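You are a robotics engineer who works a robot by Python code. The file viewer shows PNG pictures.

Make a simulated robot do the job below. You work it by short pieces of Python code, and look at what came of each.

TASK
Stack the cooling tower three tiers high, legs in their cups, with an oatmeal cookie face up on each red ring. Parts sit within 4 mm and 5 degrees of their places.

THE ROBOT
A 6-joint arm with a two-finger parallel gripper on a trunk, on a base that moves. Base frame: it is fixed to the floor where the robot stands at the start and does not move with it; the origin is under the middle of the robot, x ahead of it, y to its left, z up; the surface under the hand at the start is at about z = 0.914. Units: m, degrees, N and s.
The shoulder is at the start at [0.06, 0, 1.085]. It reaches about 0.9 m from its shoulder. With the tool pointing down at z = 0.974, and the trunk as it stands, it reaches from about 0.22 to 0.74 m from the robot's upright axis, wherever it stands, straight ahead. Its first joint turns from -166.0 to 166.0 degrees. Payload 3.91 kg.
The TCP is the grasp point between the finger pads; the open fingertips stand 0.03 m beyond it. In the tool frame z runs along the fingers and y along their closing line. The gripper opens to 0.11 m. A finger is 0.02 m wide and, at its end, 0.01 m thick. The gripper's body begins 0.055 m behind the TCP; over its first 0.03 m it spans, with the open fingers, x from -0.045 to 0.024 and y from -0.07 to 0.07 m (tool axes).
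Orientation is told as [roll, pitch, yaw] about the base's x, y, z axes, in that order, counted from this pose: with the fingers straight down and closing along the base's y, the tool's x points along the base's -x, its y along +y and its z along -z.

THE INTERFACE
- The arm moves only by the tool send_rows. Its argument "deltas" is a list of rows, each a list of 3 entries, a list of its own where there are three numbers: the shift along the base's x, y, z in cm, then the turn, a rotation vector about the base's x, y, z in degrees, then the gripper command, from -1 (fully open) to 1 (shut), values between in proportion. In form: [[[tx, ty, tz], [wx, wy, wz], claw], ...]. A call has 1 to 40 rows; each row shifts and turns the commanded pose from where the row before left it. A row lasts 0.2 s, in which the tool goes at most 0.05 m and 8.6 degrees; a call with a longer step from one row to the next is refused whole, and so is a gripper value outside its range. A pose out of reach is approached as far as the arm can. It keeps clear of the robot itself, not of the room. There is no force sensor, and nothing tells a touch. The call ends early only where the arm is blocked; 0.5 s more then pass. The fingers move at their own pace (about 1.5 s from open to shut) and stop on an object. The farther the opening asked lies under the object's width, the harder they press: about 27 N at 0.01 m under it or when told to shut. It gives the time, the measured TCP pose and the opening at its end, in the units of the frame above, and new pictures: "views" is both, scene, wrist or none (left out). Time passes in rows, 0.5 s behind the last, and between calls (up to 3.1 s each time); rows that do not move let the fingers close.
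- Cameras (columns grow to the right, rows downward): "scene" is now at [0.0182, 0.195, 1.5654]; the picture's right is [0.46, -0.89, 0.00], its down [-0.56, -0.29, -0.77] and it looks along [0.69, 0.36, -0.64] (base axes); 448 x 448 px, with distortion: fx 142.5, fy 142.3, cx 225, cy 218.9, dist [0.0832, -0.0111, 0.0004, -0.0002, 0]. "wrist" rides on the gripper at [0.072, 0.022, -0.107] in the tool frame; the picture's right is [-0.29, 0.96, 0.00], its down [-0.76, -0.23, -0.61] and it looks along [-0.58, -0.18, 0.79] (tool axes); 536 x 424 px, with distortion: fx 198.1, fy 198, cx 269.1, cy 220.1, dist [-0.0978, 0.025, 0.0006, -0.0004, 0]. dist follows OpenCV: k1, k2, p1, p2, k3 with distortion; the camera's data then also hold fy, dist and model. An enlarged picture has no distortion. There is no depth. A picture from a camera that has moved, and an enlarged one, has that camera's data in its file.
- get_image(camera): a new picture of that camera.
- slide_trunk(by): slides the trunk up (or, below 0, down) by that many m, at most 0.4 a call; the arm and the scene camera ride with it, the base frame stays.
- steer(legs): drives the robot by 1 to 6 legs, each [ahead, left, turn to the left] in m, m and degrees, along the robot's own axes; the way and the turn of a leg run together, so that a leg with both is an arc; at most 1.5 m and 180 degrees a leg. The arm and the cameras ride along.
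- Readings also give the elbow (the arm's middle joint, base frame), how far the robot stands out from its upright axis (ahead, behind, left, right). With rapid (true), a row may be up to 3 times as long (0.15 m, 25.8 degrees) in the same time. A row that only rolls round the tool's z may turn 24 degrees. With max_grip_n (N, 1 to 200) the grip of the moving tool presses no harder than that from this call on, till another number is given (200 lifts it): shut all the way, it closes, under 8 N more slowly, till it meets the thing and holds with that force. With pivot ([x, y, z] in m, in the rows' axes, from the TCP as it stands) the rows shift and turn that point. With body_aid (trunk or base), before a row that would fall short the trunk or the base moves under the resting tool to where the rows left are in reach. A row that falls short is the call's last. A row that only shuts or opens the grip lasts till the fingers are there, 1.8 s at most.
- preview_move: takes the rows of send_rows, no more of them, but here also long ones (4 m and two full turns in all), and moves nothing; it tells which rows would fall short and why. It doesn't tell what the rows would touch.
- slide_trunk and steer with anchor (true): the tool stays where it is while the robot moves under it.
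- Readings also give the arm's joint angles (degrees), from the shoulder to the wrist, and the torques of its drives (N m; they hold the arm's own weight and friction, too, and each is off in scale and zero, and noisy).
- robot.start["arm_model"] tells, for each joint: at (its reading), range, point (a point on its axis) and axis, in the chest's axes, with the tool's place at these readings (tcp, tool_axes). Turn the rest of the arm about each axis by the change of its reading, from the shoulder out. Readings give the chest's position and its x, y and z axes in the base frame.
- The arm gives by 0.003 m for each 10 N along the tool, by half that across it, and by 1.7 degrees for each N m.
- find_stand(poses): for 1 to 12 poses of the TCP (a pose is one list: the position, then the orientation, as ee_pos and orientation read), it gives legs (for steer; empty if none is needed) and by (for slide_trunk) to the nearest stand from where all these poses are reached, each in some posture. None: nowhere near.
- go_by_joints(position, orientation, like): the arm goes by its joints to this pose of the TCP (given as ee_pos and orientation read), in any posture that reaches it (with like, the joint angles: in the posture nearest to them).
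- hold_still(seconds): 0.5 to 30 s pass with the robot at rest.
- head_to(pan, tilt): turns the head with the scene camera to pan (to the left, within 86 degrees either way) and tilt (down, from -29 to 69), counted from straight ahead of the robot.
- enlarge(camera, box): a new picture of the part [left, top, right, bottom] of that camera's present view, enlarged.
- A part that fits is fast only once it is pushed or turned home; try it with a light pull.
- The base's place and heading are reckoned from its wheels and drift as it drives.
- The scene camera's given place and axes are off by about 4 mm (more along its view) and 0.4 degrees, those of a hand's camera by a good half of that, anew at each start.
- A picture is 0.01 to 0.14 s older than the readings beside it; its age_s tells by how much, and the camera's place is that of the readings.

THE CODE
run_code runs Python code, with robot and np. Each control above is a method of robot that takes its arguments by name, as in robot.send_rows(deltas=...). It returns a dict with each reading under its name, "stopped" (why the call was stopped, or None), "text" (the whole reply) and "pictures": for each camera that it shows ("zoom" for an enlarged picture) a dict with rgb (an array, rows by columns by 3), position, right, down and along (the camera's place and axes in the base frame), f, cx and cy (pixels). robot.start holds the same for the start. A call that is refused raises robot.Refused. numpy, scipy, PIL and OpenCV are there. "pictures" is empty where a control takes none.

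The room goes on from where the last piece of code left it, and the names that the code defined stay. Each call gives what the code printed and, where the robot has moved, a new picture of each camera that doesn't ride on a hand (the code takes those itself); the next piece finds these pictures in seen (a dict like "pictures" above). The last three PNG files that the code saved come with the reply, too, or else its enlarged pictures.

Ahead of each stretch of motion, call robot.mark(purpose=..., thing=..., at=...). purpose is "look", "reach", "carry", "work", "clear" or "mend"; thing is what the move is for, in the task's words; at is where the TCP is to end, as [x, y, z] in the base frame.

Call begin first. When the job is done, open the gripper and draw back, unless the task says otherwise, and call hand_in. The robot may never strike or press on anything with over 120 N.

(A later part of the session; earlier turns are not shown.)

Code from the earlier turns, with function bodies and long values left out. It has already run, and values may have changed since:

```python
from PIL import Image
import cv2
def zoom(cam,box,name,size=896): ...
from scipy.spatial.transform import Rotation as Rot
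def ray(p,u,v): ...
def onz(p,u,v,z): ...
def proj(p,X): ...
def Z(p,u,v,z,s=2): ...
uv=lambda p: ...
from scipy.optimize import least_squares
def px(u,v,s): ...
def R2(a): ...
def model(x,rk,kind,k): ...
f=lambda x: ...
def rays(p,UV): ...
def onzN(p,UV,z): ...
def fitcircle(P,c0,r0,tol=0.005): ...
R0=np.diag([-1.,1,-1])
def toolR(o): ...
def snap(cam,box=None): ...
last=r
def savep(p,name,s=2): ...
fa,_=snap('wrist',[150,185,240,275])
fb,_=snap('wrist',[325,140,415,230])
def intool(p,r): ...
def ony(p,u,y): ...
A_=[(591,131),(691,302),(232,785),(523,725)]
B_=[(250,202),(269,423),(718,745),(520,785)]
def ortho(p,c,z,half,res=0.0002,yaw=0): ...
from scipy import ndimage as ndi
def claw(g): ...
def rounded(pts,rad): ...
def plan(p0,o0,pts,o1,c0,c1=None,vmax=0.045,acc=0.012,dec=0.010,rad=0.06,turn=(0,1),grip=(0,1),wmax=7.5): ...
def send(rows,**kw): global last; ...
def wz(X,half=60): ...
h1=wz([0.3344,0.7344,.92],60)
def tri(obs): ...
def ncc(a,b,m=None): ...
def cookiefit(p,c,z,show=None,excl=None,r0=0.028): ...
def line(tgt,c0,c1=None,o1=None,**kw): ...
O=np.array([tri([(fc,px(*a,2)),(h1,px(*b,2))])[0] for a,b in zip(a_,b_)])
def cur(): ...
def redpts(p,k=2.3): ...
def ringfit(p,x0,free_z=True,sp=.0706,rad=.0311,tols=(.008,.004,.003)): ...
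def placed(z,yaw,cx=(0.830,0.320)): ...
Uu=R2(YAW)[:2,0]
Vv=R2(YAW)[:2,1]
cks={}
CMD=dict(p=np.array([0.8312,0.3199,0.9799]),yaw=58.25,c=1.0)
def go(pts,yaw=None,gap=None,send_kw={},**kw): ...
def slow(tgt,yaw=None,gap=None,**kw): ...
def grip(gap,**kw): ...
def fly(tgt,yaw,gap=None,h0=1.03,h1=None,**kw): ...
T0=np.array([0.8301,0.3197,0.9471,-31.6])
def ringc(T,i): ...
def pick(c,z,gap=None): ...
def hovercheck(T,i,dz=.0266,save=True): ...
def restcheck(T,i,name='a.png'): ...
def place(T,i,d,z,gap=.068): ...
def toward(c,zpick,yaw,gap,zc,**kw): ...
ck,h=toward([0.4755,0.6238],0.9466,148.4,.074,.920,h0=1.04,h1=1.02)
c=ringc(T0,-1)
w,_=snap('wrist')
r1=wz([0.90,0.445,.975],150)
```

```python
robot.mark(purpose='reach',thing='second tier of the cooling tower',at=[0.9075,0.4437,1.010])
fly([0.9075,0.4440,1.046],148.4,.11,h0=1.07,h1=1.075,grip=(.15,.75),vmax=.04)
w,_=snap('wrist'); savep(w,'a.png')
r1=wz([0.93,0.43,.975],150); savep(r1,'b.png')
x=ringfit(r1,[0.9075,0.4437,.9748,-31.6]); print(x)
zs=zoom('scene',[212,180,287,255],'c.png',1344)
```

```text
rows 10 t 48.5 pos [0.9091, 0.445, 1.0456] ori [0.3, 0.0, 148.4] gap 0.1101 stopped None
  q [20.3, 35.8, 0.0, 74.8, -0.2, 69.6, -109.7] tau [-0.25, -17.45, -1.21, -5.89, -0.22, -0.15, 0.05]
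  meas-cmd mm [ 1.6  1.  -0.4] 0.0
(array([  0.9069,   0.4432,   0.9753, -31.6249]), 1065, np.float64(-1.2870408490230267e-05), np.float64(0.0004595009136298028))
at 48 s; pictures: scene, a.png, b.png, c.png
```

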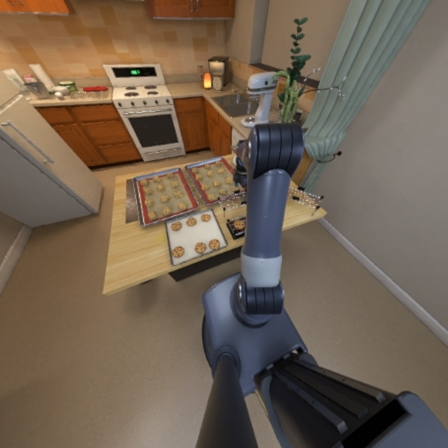

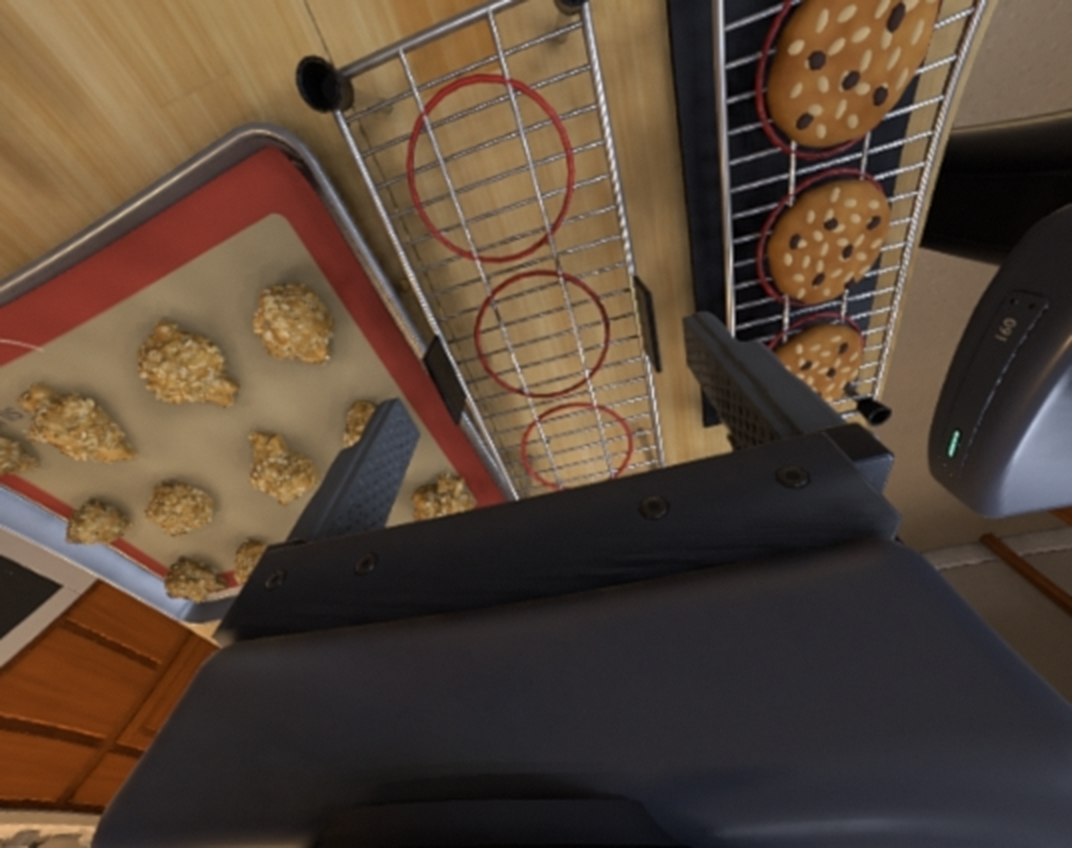

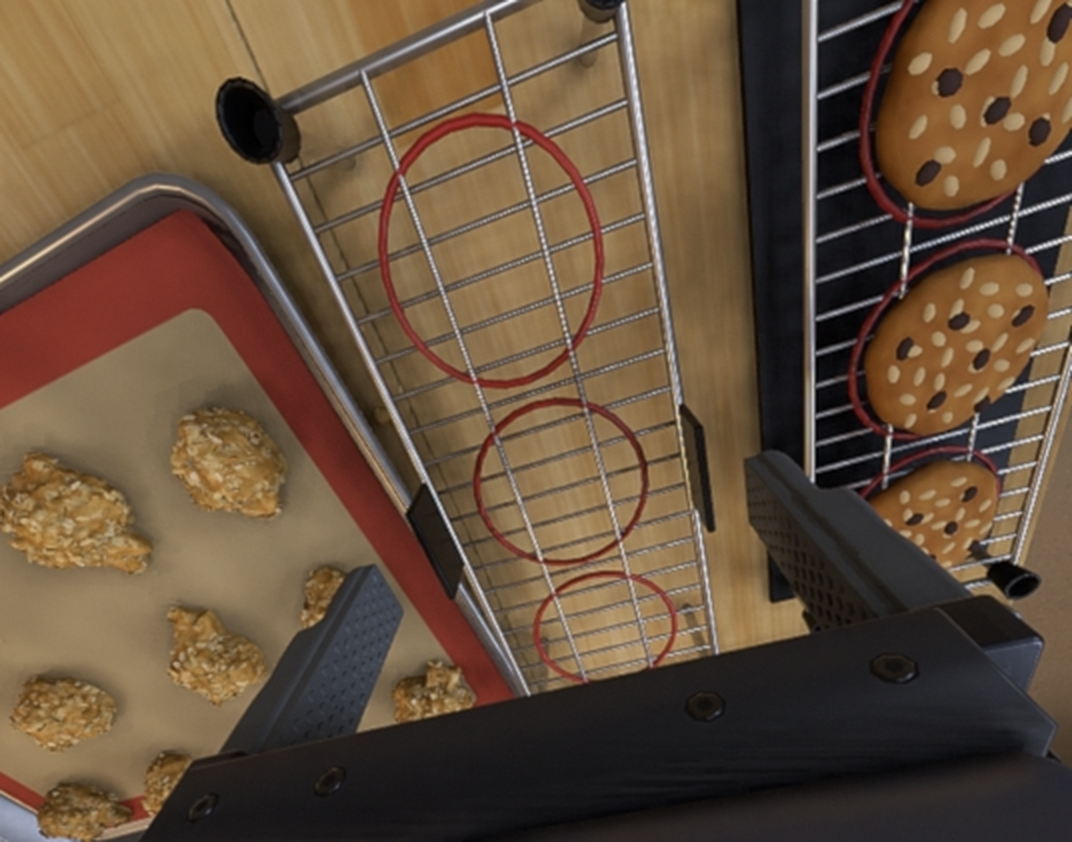

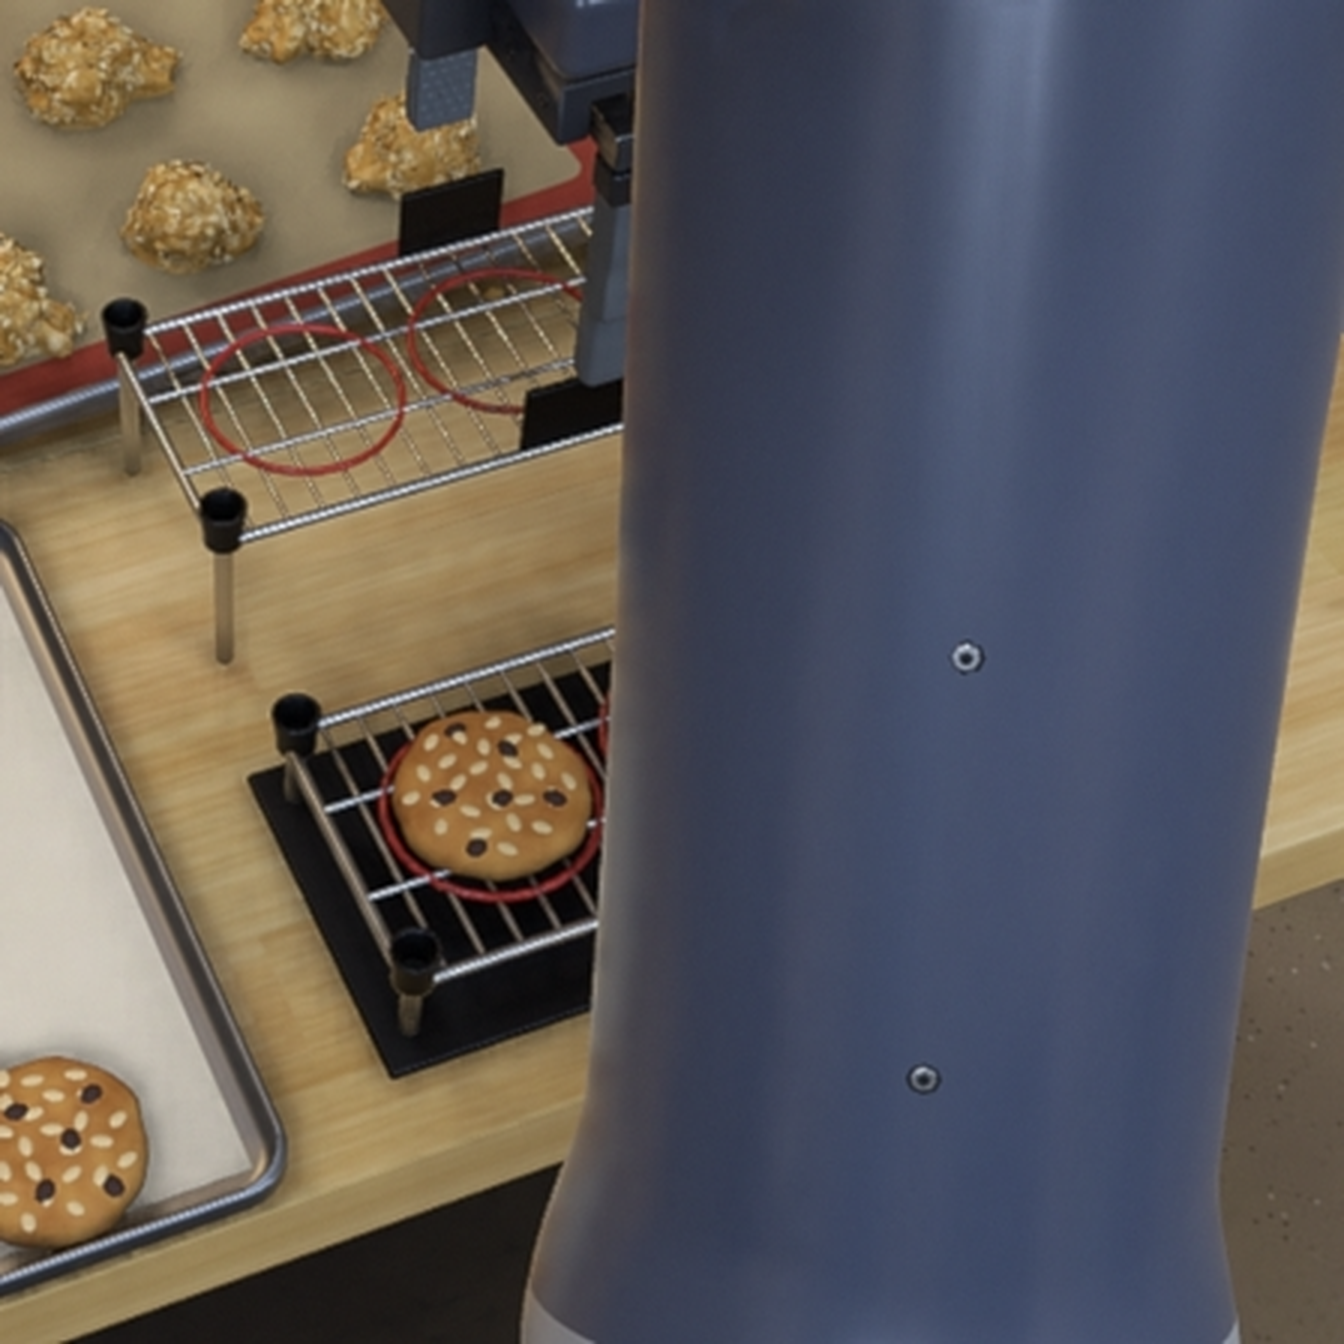

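```python
HE_p=np.array([0.072,0.0217,-0.1067])
M=np.array([[-0.291,0.9567,-0.0006],[-0.7595,-0.2313,-0.6081],[-0.582,-0.1766,0.7939]]).T
u_,_,vt=np.linalg.svd(M); HE_R=u_@vt
def toolpic(p):
    q=dict(p); q['position']=HE_p; q['right'],q['down'],q['along']=HE_R.T; return q
def tcp_from_cam(p):
    Rc=np.stack([p['right'],p['down'],p['along']],1); Rt=Rc@HE_R.T
    return p['position']-Rt@HE_p, Rot.from_matrix(Rt@R0).as_euler('xyz',degrees=True)
for p,qs in ((fa,A_[:2]),(fb,B_[:2])):
    for q in qs: print(onz(toolpic(p),*px(*q,2),.03))
print(tcp_from_cam(r1),last['ee_pos'],last['orientation'])
ta=wz(np.r_[x[0][:2]+.047*Vv,.99],30); tb=wz(np.r_[x[0][:2]-.047*Vv,.99],30)
savep(ta,'a.png');savep(tb,'b.png')
for zz in (.9753,1.001):
    Image.fromarray(ortho(r1,x[0][:2],zz,.07,.0002,-31.6)).save('c.png') if zz>1 else None
```

```text
[ 0.0095 -0.0562  0.03  ]
[-0.0102 -0.0565  0.03  ]
[0.0097 0.0566 0.03  ]
[-0.0107  0.0567  0.03  ]
(array([0.9085, 0.4441, 1.0471]), array([  0.3026,   0.1422, 148.5452])) [0.9091, 0.445, 1.0456] [0.3, 0.0, 148.4]
at 48 s; pictures: a.png, b.png, c.png
```

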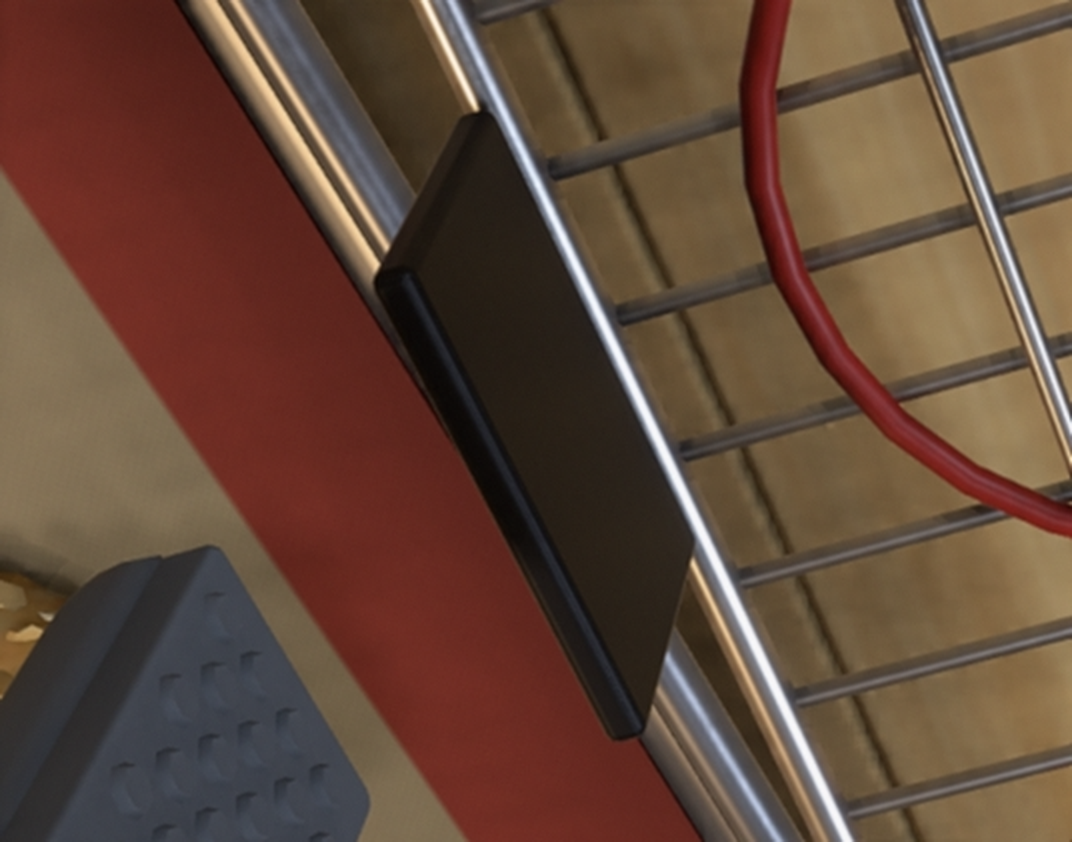

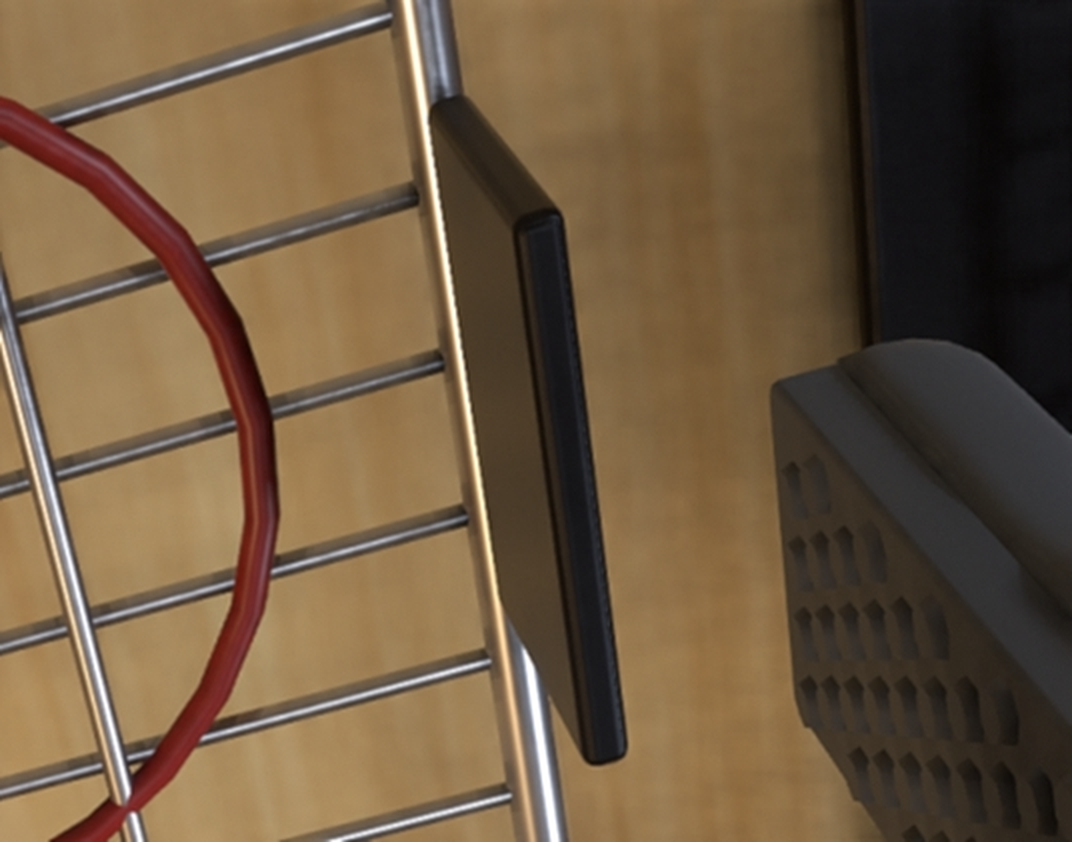

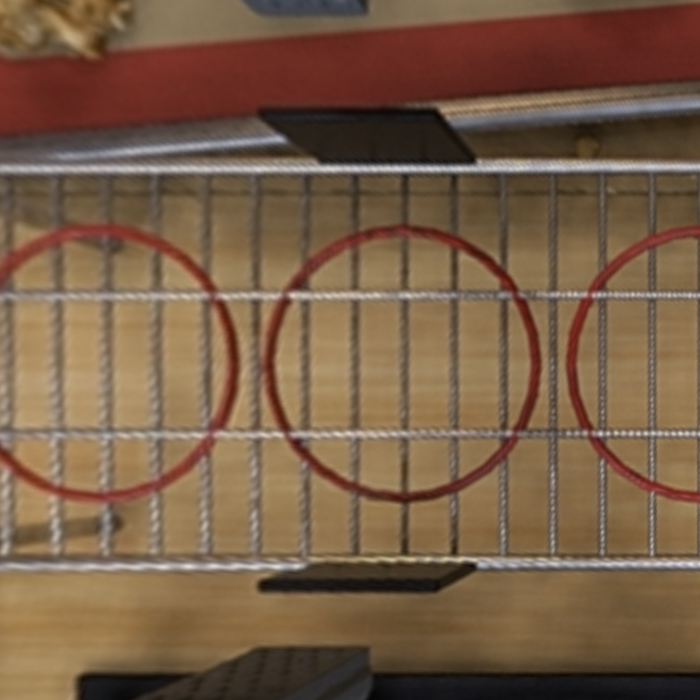

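```python
slow([CMD['p'][0]-.0016,CMD['p'][1]-.0009,1.009],yaw=148.3)
grip(None,max_grip_n=22)
def rackinhand(guess,name='a.png'):
    p=wz(np.r_[np.array(guess[:2])+.02*R2(guess[3])[:2,0],guess[2]],170); savep(p,name)
    x=ringfit(p,guess); t,o=tcp_from_cam(p); print('rack',x,'\n tcp',t,o,'rack-tcp',x[0][:3]-t); return p,x[0]
p_,x_=rackinhand([0.9069,0.4432,.9753,-31.6])
```

```text
rows 6 t 49.9 pos [0.9058, 0.443, 1.0083] ori [0.3, 0.0, 148.4] gap 0.1101 stopped None
  q [20.3, 38.1, 0.0, 78.2, -0.2, 63.9, -109.7] tau [-0.41, -17.3, -0.76, -5.77, -0.15, -0.13, 0.16]
  meas-cmd mm [-0.1 -0.1 -0.7] 0.1
rows 1 t 50.9 pos [0.9082, 0.4416, 1.0089] ori [0.3, 0.0, 148.4] gap 0.0953 stopped None
  q [20.3, 38.2, 0.0, 78.0, -0.2, 64.0, -109.7] tau [1.0, -16.05, -1.23, -5.83, -0.13, 0.17, 0.11]
rack (array([  0.9074,   0.4418,   0.9748, -31.7071]), 1296, np.float64(-9.495618647931922e-06), np.float64(0.00047938129637719207)) 
 tcp [0.9075 0.4418 1.0091] [  0.3167   0.1204 148.4893] rack-tcp [-0.0001 -0.     -0.0343]
at 51 s; pictures: scene, a.png
```

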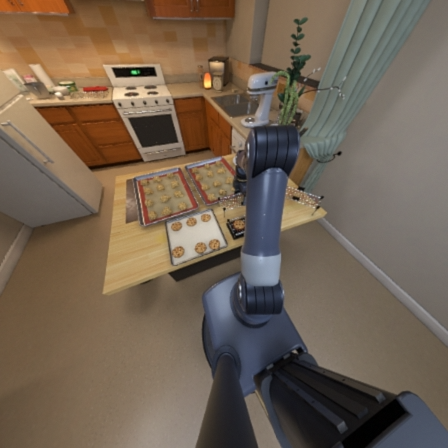

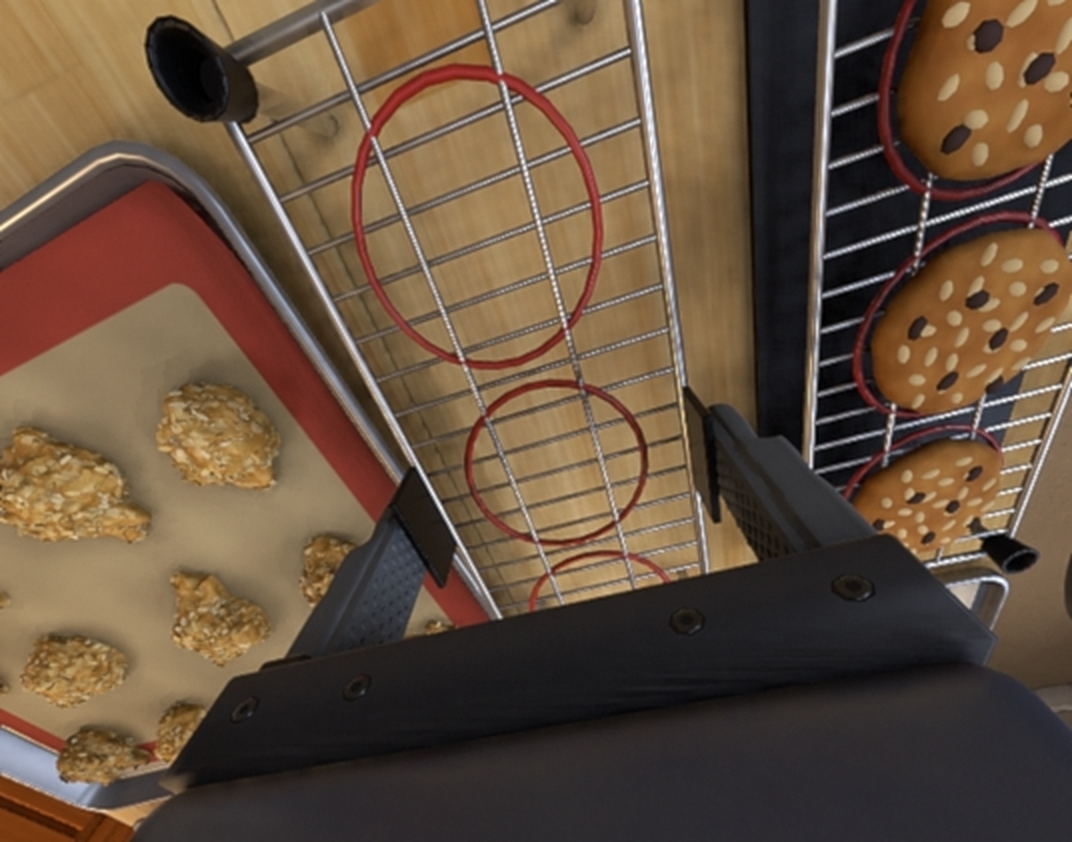

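```python
robot.mark(purpose='carry',thing='second tier of the cooling tower',at=[0.830,0.320,1.041])
fly([0.8300,0.3205,1.063],148.35,h0=1.095,h1=1.095,vmax=.03,acc=.008,dec=.006,rad=.04)
p_,x_=rackinhand([0.830,0.320,1.029,-31.6])
w,_=snap('wrist'); 
cupA=np.r_[T0[:2]+.1135*Uu+.0435*Vv,.96]; print(proj(w,[cupA,np.r_[T0[:2]+.1135*Uu-.0435*Vv,.96]]))
ca=wz(cupA,35); savep(ca,'b.png')
zs=zoom('scene',[216,190,261,245],'c.png',1344)
```

```text
rows 13 t 53.8 pos [0.832, 0.3189, 1.0619] ori [0.2, 0.0, 148.4] gap 0.0953 stopped None
  q [28.2, 15.6, 0.0, 100.7, -0.2, 63.8, -117.6] tau [-0.41, -10.74, -0.79, -6.26, -0.16, -0.13, 0.15]
  meas-cmd mm [ 2.  -1.6 -1.1] 0.05
rack (array([  0.8311,   0.318 ,   1.029 , -31.6622]), 2044, np.float64(-2.1466157962284438e-05), np.float64(0.0007320465574628276)) 
 tcp [0.8312 0.318  1.0633] [  0.1891   0.1772 148.4127] rack-tcp [-0.0001 -0.     -0.0343]
[[180.8455  53.0515]
 [279.5351  11.2288]]
at 54 s; pictures: scene, a.png, b.png, c.png
```

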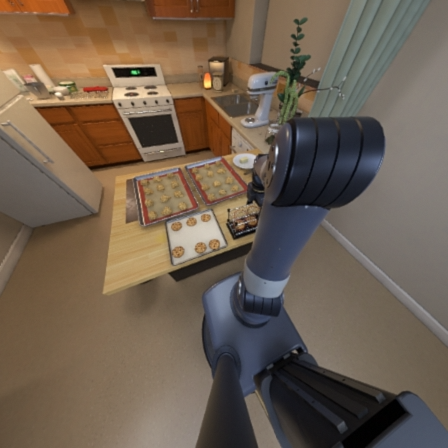

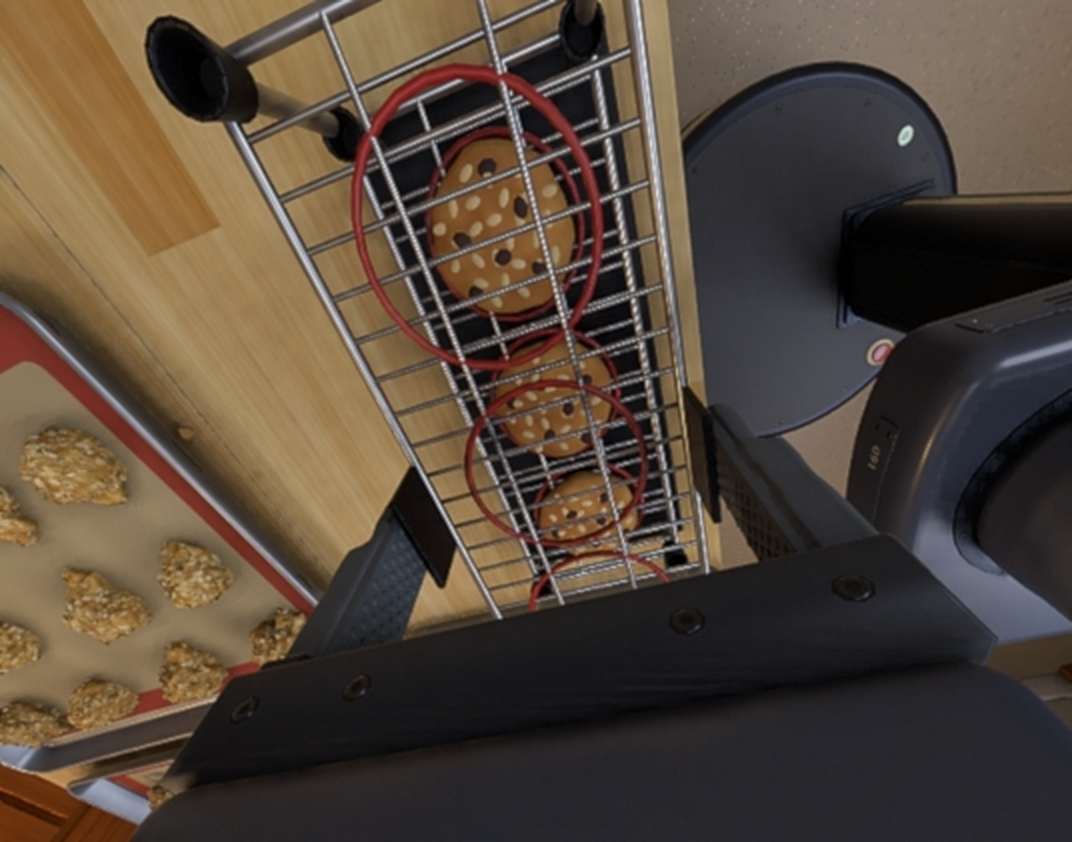

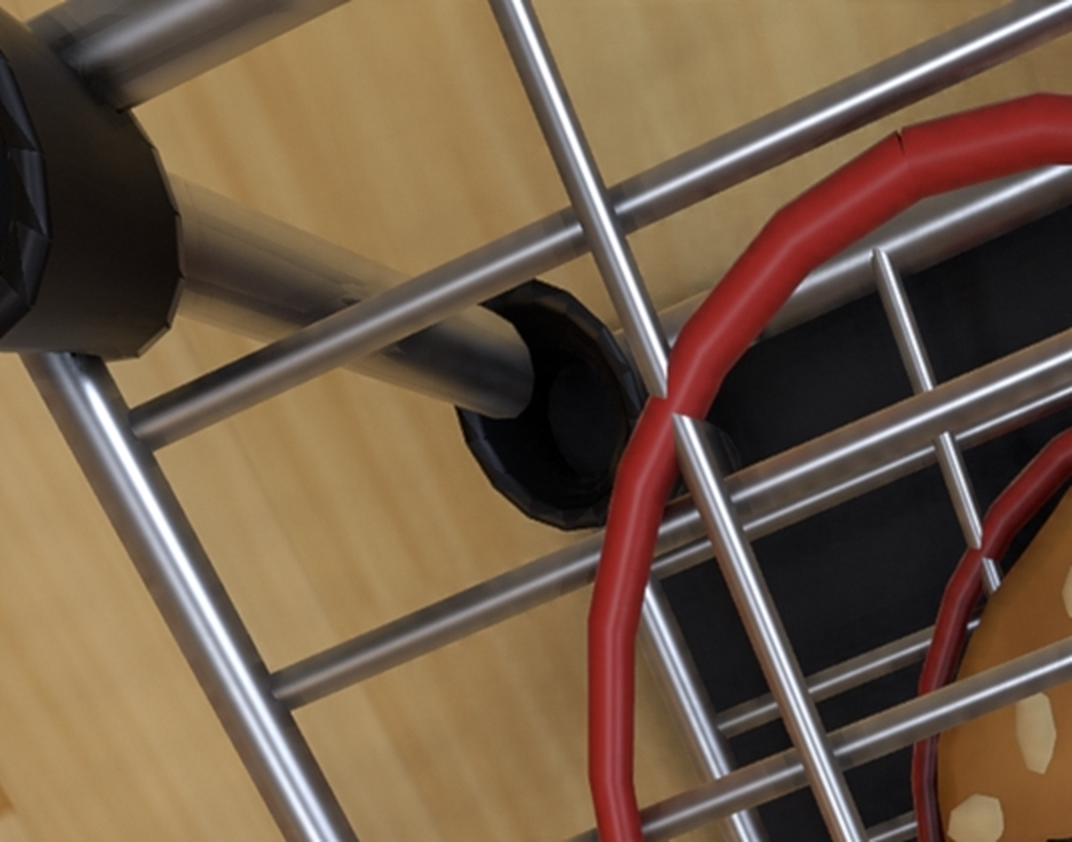

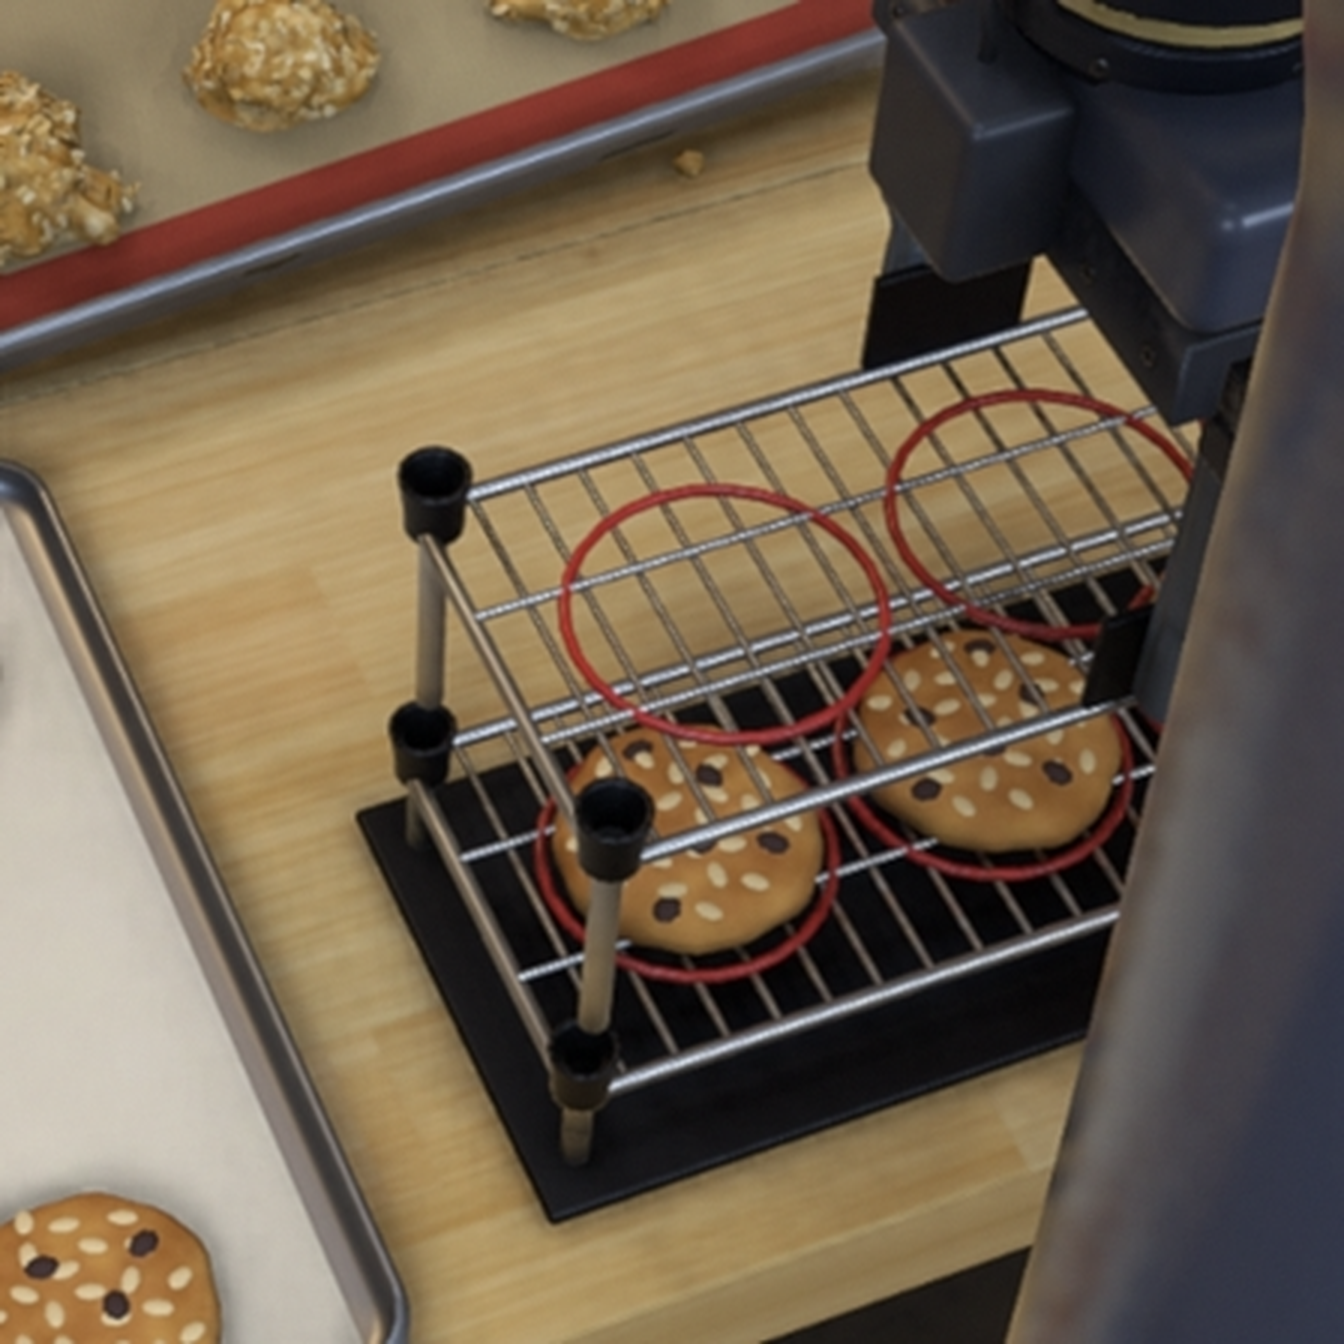

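```python
def ringres(p,x,UV,sp=.0706,rad=.0311):
    Q=(onzN(p,UV,x[2])-[x[0],x[1],0])@R2(x[3])
    E=np.stack([np.hypot(Q[:,0]-d,Q[:,1])-rad for d in(-sp,0,sp)],1)
    return E[np.arange(len(E)),np.abs(E).argmin(1)]
def twotiers(p,up,lo):
    UV=redpts(p,2.0); up=np.array(up,float); lo=np.array(lo,float)
    for t in (.004,.0025,.002):
        eu,el=np.abs(ringres(p,up,UV)),np.abs(ringres(p,lo,UV))
        A=UV[(eu<t)&(el>t)]; B=UV[(el<t)&(eu>t)]
        up=least_squares(lambda x:ringres(p,x,A),up,x_scale=[1,1,1,300]).x
        lo=least_squares(lambda x:ringres(p,x,B),lo,x_scale=[1,1,1,300]).x
    print('upper',up,len(A),'lower',lo,len(B),'lower-upper',lo-up); return up,lo
pz=wz(np.r_[T0[:2]+.03*Uu,.97],125)
up,lo=twotiers(pz,x_,T0)
def cupviews(lo,zc,up,zf):
    ims=[]
    for sgn in (1,-1):
        c=lo[:2]+.1135*R2(lo[3])[:2,0]+sgn*.0433*R2(lo[3])[:2,1]; f=up[:2]+.1135*R2(up[3])[:2,0]+sgn*.0433*R2(up[3])[:2,1]
        p=wz(np.r_[c,zc],35); row=[]
        for cc,z,rad in ((c,zc,.0075),(f,zf,.003)):
            im=ortho(p,cc,z,.015,.0000667,-31.6); im=(255*(im/255.)**.6).astype(np.uint8); n=im.shape[0]
            cv2.circle(im,(n//2,n//2),int(rad/.0000667),(0,255,0),1); row.append(im)
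        ims.append(np.hstack(row))
    Image.fromarray(np.vstack(ims)).save('a.png')
cupviews(lo,lo[2]+.013,up,up[2]-.0595)
```

```text
upper [  0.831    0.318    1.0293 -31.7879] 5114 lower [  0.8305   0.3192   0.9486 -31.7944] 1108 lower-upper [-0.0005  0.0013 -0.0807 -0.0066]
at 54 s; pictures: a.png
```

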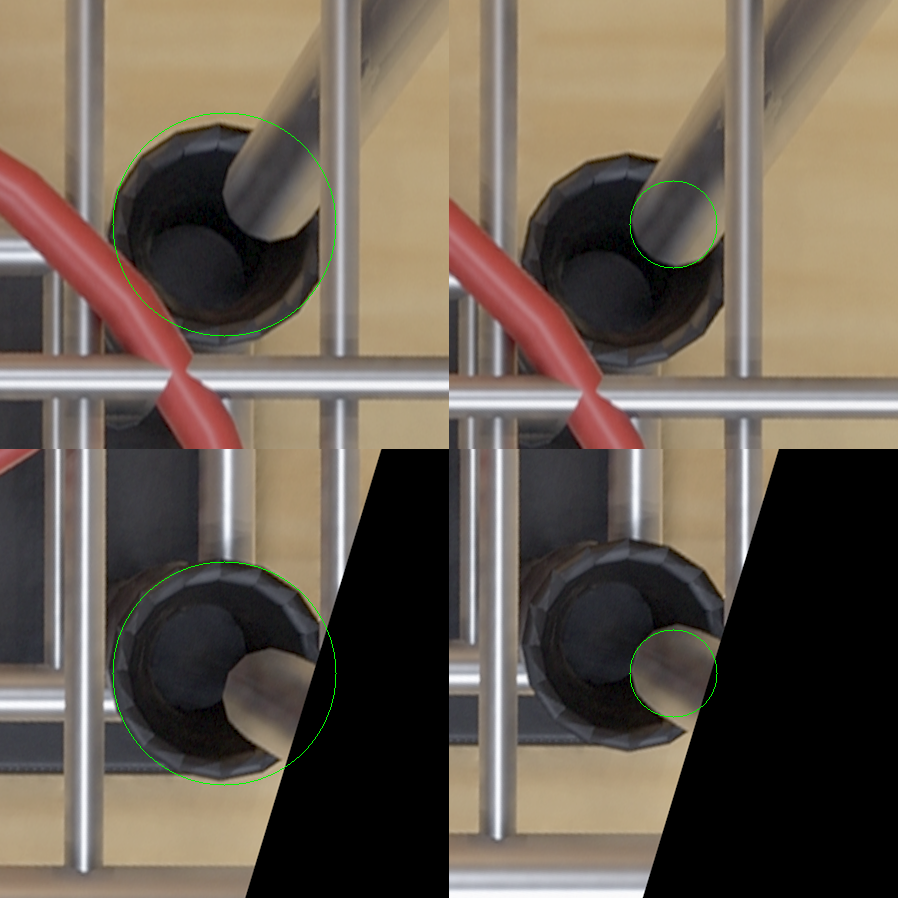

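```python
p=CMD['p']+[-.0006,.0012,0]
go([p+[0,0,-.004],p+[0,0,-.0205]],acc=.004,dec=.002,vmax=.006,rad=.003)
pz=wz(np.r_[T0[:2]+.03*Uu,.97],125); print(tcp_from_cam(pz))
up,lo=twotiers(pz,[.8305,.3192,1.011,-31.7],T0); print('rack-tcp',up[:3]-tcp_from_cam(pz)[0])
cupviews(lo,lo[2]+.012,up,up[2]-.0595)
savep(pz,'b.png')
zs=zoom('scene',[216,190,261,245],'c.png',1344)
```

```text
rows 6 t 55.3 pos [0.8321, 0.3202, 1.0433] ori [0.3, 0.0, 148.4] gap 0.0953 stopped None
  q [27.9, 17.6, 0.0, 102.2, -0.2, 60.4, -117.3] tau [0.35, -10.17, -1.12, -4.82, -0.53, -0.32, 0.17]
  meas-cmd mm [ 2.7 -1.5  0.8] 0.05
(array([0.8309, 0.3194, 1.0422]), array([  0.3897,   0.161 , 148.4832]))
upper [  0.8306   0.3192   1.0082 -31.6834] 5269 lower [  0.8303   0.3185   0.9466 -31.6377] 1242 lower-upper [-0.0003 -0.0007 -0.0616  0.0457]
rack-tcp [-0.0004 -0.0002 -0.034 ]
at 55 s; pictures: scene, a.png, b.png, c.png
```

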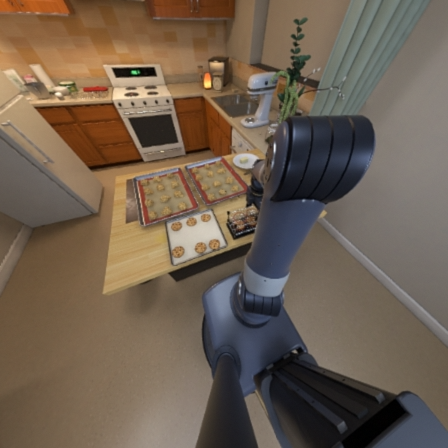

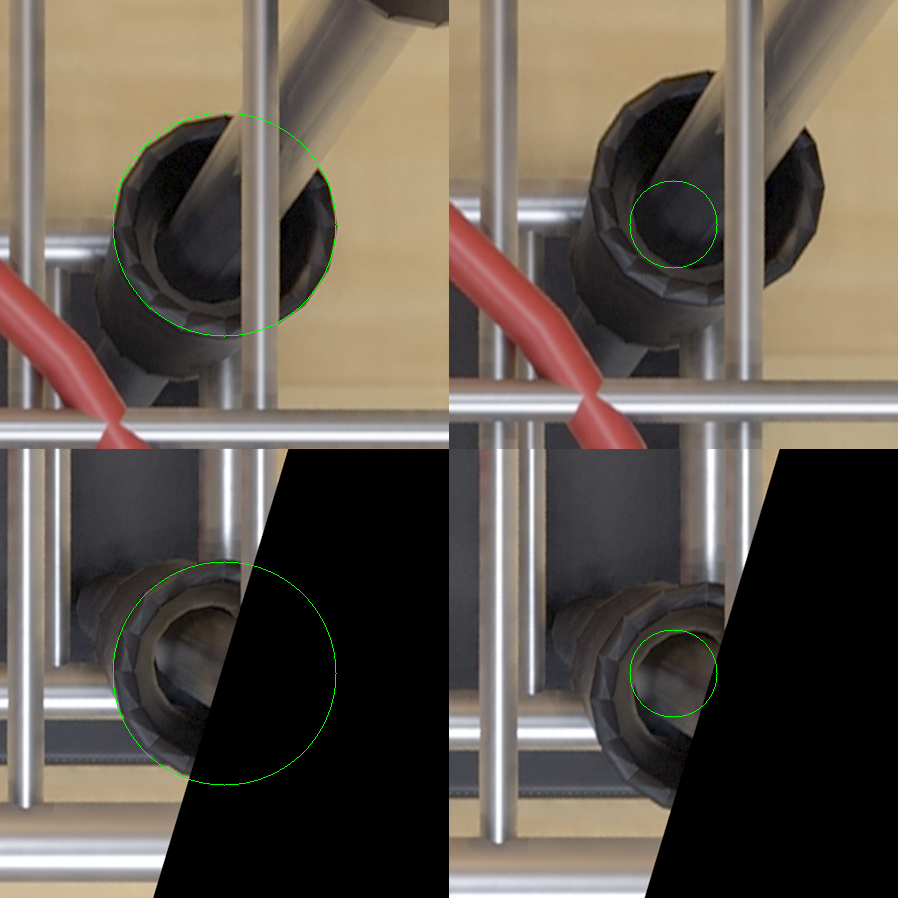

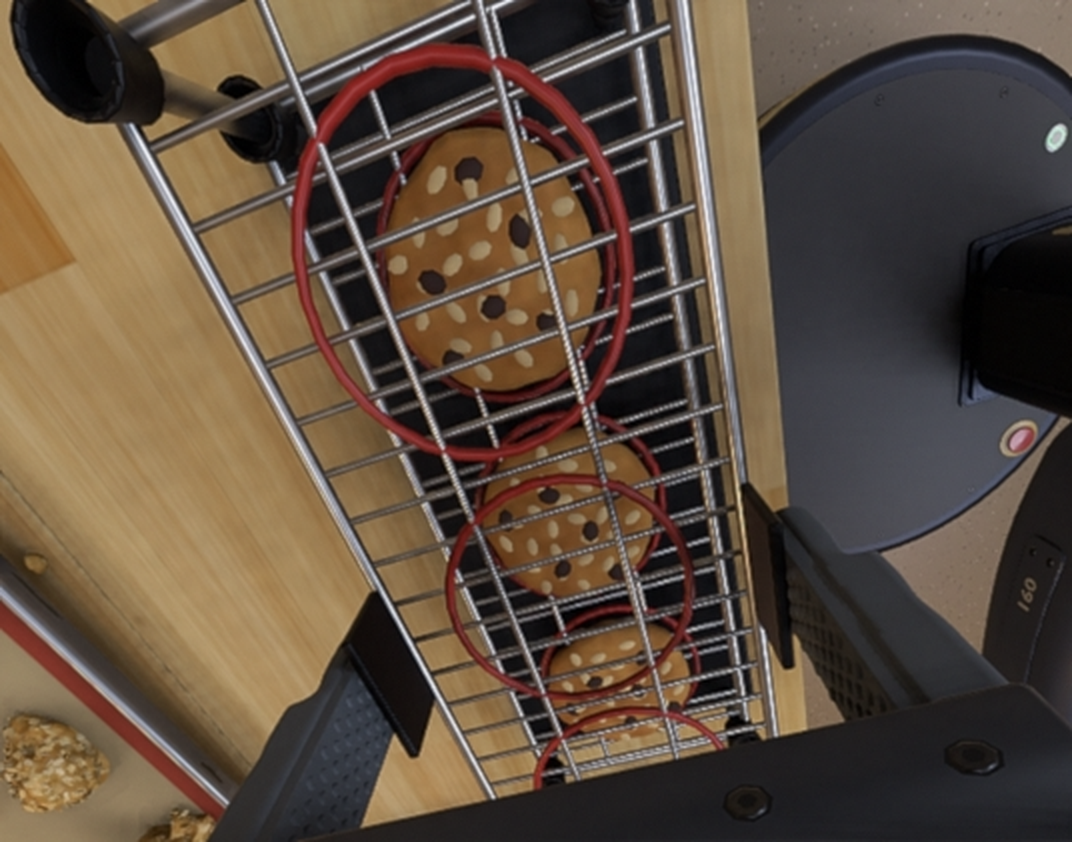

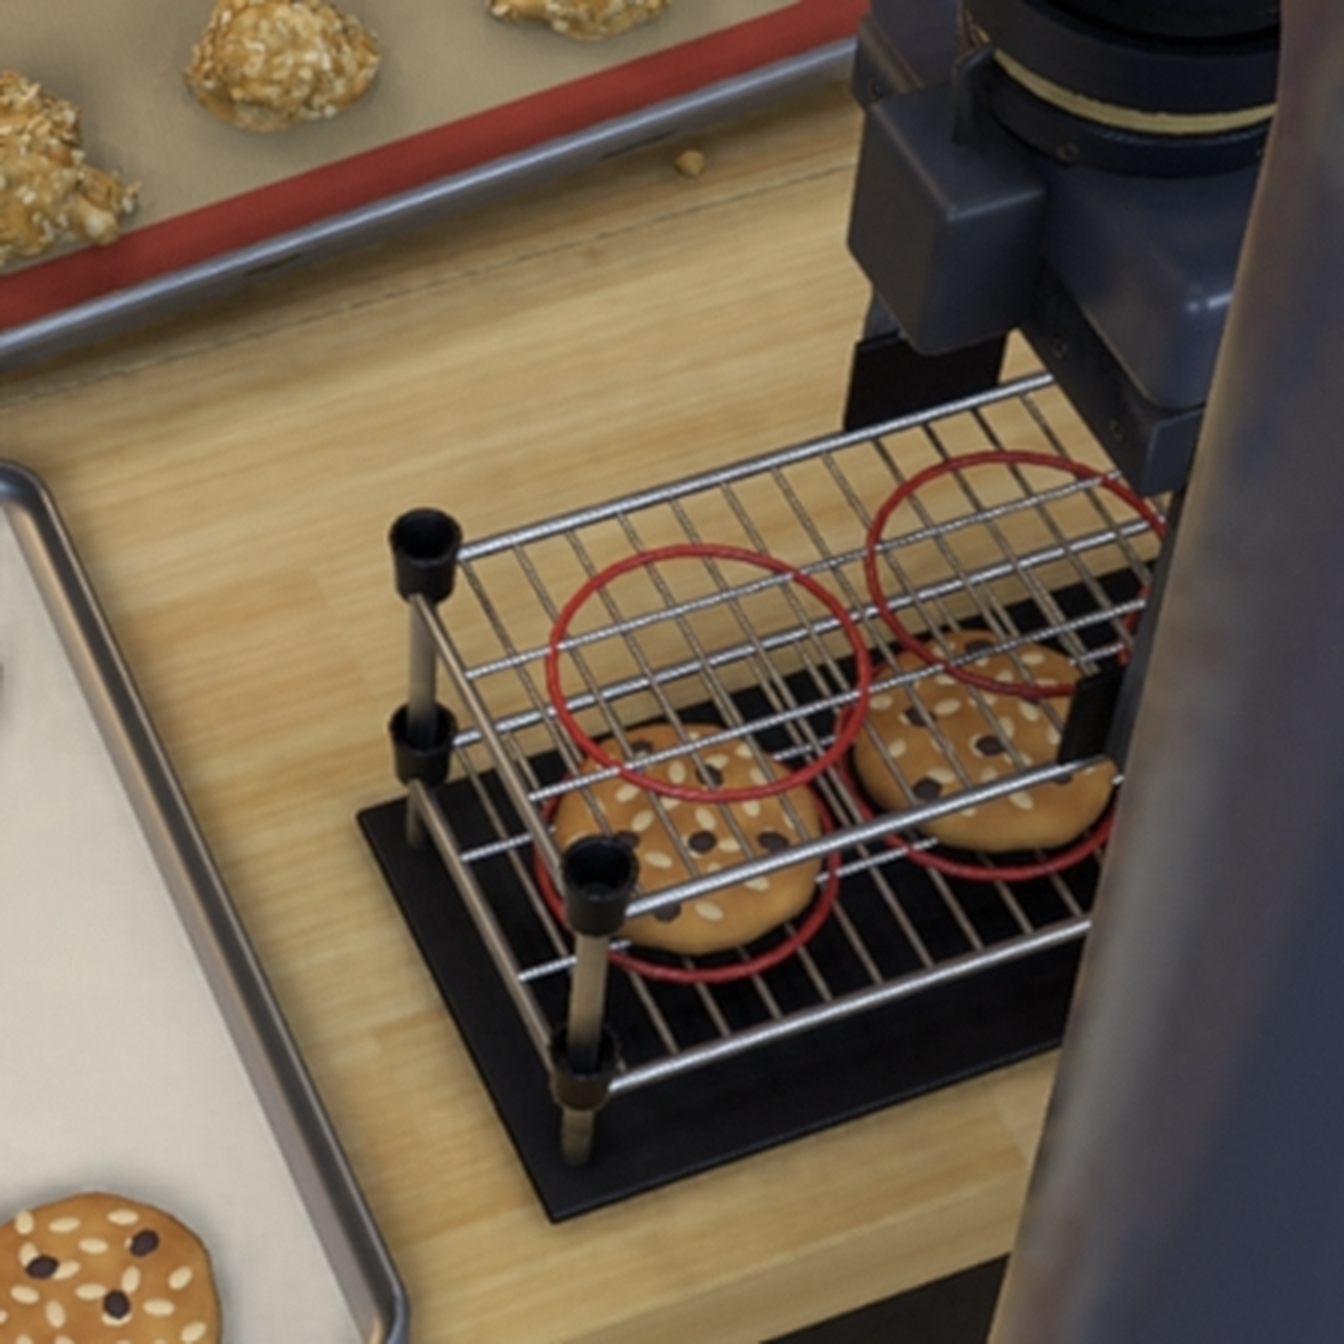

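```python
robot.mark(purpose='clear',thing='second tier of the cooling tower',at=list(CMD['p']))
grip(.109)
pz=wz(np.r_[T0[:2]+.03*Uu,.97],125); print(tcp_from_cam(pz))
up,lo=twotiers(pz,[.8305,.3192,1.009,-31.7],T0)
assert abs(up[2]-lo[2]-.0616)<.0015 and np.linalg.norm(up[:2]-lo[:2])<.002
T1=np.array([0.8304,0.3197,0.9473+(up[2]-lo[2]),-31.65])
# oat pattern of a cookie, for pose and height
OM=O-np.array([0.3342,0.7371,O[:,2].mean()])
def oatpose(p,c,ztop,tilt=False):
    res=.0002; half=.036; im=ortho(p,c,ztop,half,res).astype(float); n=im.shape[0]
    b=im[...,2]/(im[...,0]+1); g=im[...,1]/(im[...,0]+1)
    yy,xx=np.mgrid[:n,:n]; rr=np.hypot(xx-n/2,yy-n/2)*res
    m=(ndi.gaussian_filter(g,1)>np.percentile(g[rr<.02],40)+.09)&(im[...,0]>0.8*np.median(im[...,0][rr<.02]))
    lab,k=ndi.label(m); pts=[]
    for i in range(1,k+1):
        a=(lab==i).sum()*res*res*1e6
        if 10<a<24:
            v,u=ndi.center_of_mass(lab==i); pts.append([c[0]+(u-n/2+.5)*res,c[1]-(v-n/2+.5)*res,ztop])
    pts=np.array(pts); UV=proj(p,pts); best=(0,)
    for a in np.arange(0,360,2.):
        Q=(OM@R2(a).T)[:,:2]+c[:2]; D=pts[:,None,:2]-Q[None]; D=D.reshape(-1,2); D=D[np.linalg.norm(D,axis=1)<.005]
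        if len(D)==0: continue
        cnt=(np.linalg.norm(D[:,None]-D[None],axis=2)<.0009).sum(1)
        if cnt.max()>best[0]: best=(cnt.max(),a,D[cnt.argmax()])
    x=np.r_[c[:2]+best[2],ztop,best[1],0,0]
    f=lambda x:OM@(Rot.from_euler('zyx',[x[3],x[5],x[4]],degrees=True).as_matrix()).T+x[:3]
    for t in (.0015,.0008):
        E=np.linalg.norm(onzN(p,proj(p,f(x)),ztop)[:,None]-pts[None],axis=2); i=np.nonzero(E.min(1)<t)[0]; j=E.argmin(1)[i]
        s=least_squares(lambda y:(proj(p,f(y if tilt else np.r_[y,0,0])[i])-UV[j]).ravel(),x if tilt else x[:4],x_scale=[1,1,1,1000,1000,1000][:6 if tilt else 4],loss='soft_l1',f_scale=.5)
        x=s.x if tilt else np.r_[s.x,0,0]
    return x,len(i),round(s.fun.std(),2)
print('check on earlier pictures',oatpose(h1,np.array([.334,.737]),.926),oatpose(h,np.array([.4765,.6238]),.926))
ck,h=toward(cks[8]+[0,.0005],0.9485,88.4,.066,.9215,h0=1.095,h1=1.06,grip=(.3,.8),turn=(.25,.9))
print(oatpose(h,ck[:2],.9275),tcp_from_cam(h))
```

```text
rows 1 t 55.8 pos [0.831, 0.3204, 1.0403] ori [0.4, 0.1, 148.4] gap 0.1095 stopped None
  q [27.9, 17.7, 0.0, 102.4, -0.2, 60.2, -117.2] tau [-0.29, -10.98, -0.71, -5.6, -0.19, -0.15, 0.05]
(array([0.8296, 0.3196, 1.0416]), array([  0.4134,   0.0959, 148.3495]))
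upper [  0.83     0.3197   1.009  -31.8198] 5417 lower [  0.8297   0.3191   0.9473 -31.7897] 1316 lower-upper [-0.0003 -0.0005 -0.0617  0.0301]
check on earlier pictures (array([0.3341, 0.7372, 0.9262, 0.0952, 0.    , 0.    ]), 18, np.float64(0.19)) (array([ 0.4774,  0.6226,  0.9274, 18.0649,  0.    ,  0.    ]), 17, np.float64(0.21))
rows 20 t 60.1 pos [0.5666, 0.4409, 0.9729] ori [0.0, 0.3, 88.4] gap 0.0658 stopped None
  q [-23.3, 19.3, 0.0, 116.1, 0.0, 44.8, -6.1] tau [0.16, -9.96, -1.01, -4.18, -0.11, -0.04, 0.07]
  meas-cmd mm [ 2.4049 -0.962  -0.6   ] 0.0
cookie [0.5658 0.4397 0.0283] from TCP [-0.0008 -0.0012]
(array([  0.5655,   0.438 ,   0.9301, 250.5127,   0.    ,   0.    ]), 16, np.float64(0.26)) (array([0.5662, 0.4398, 0.9724]), array([-0.1386,  0.2653, 88.4536]))
at 60 s; pictures: scene, b.png, c.png
```

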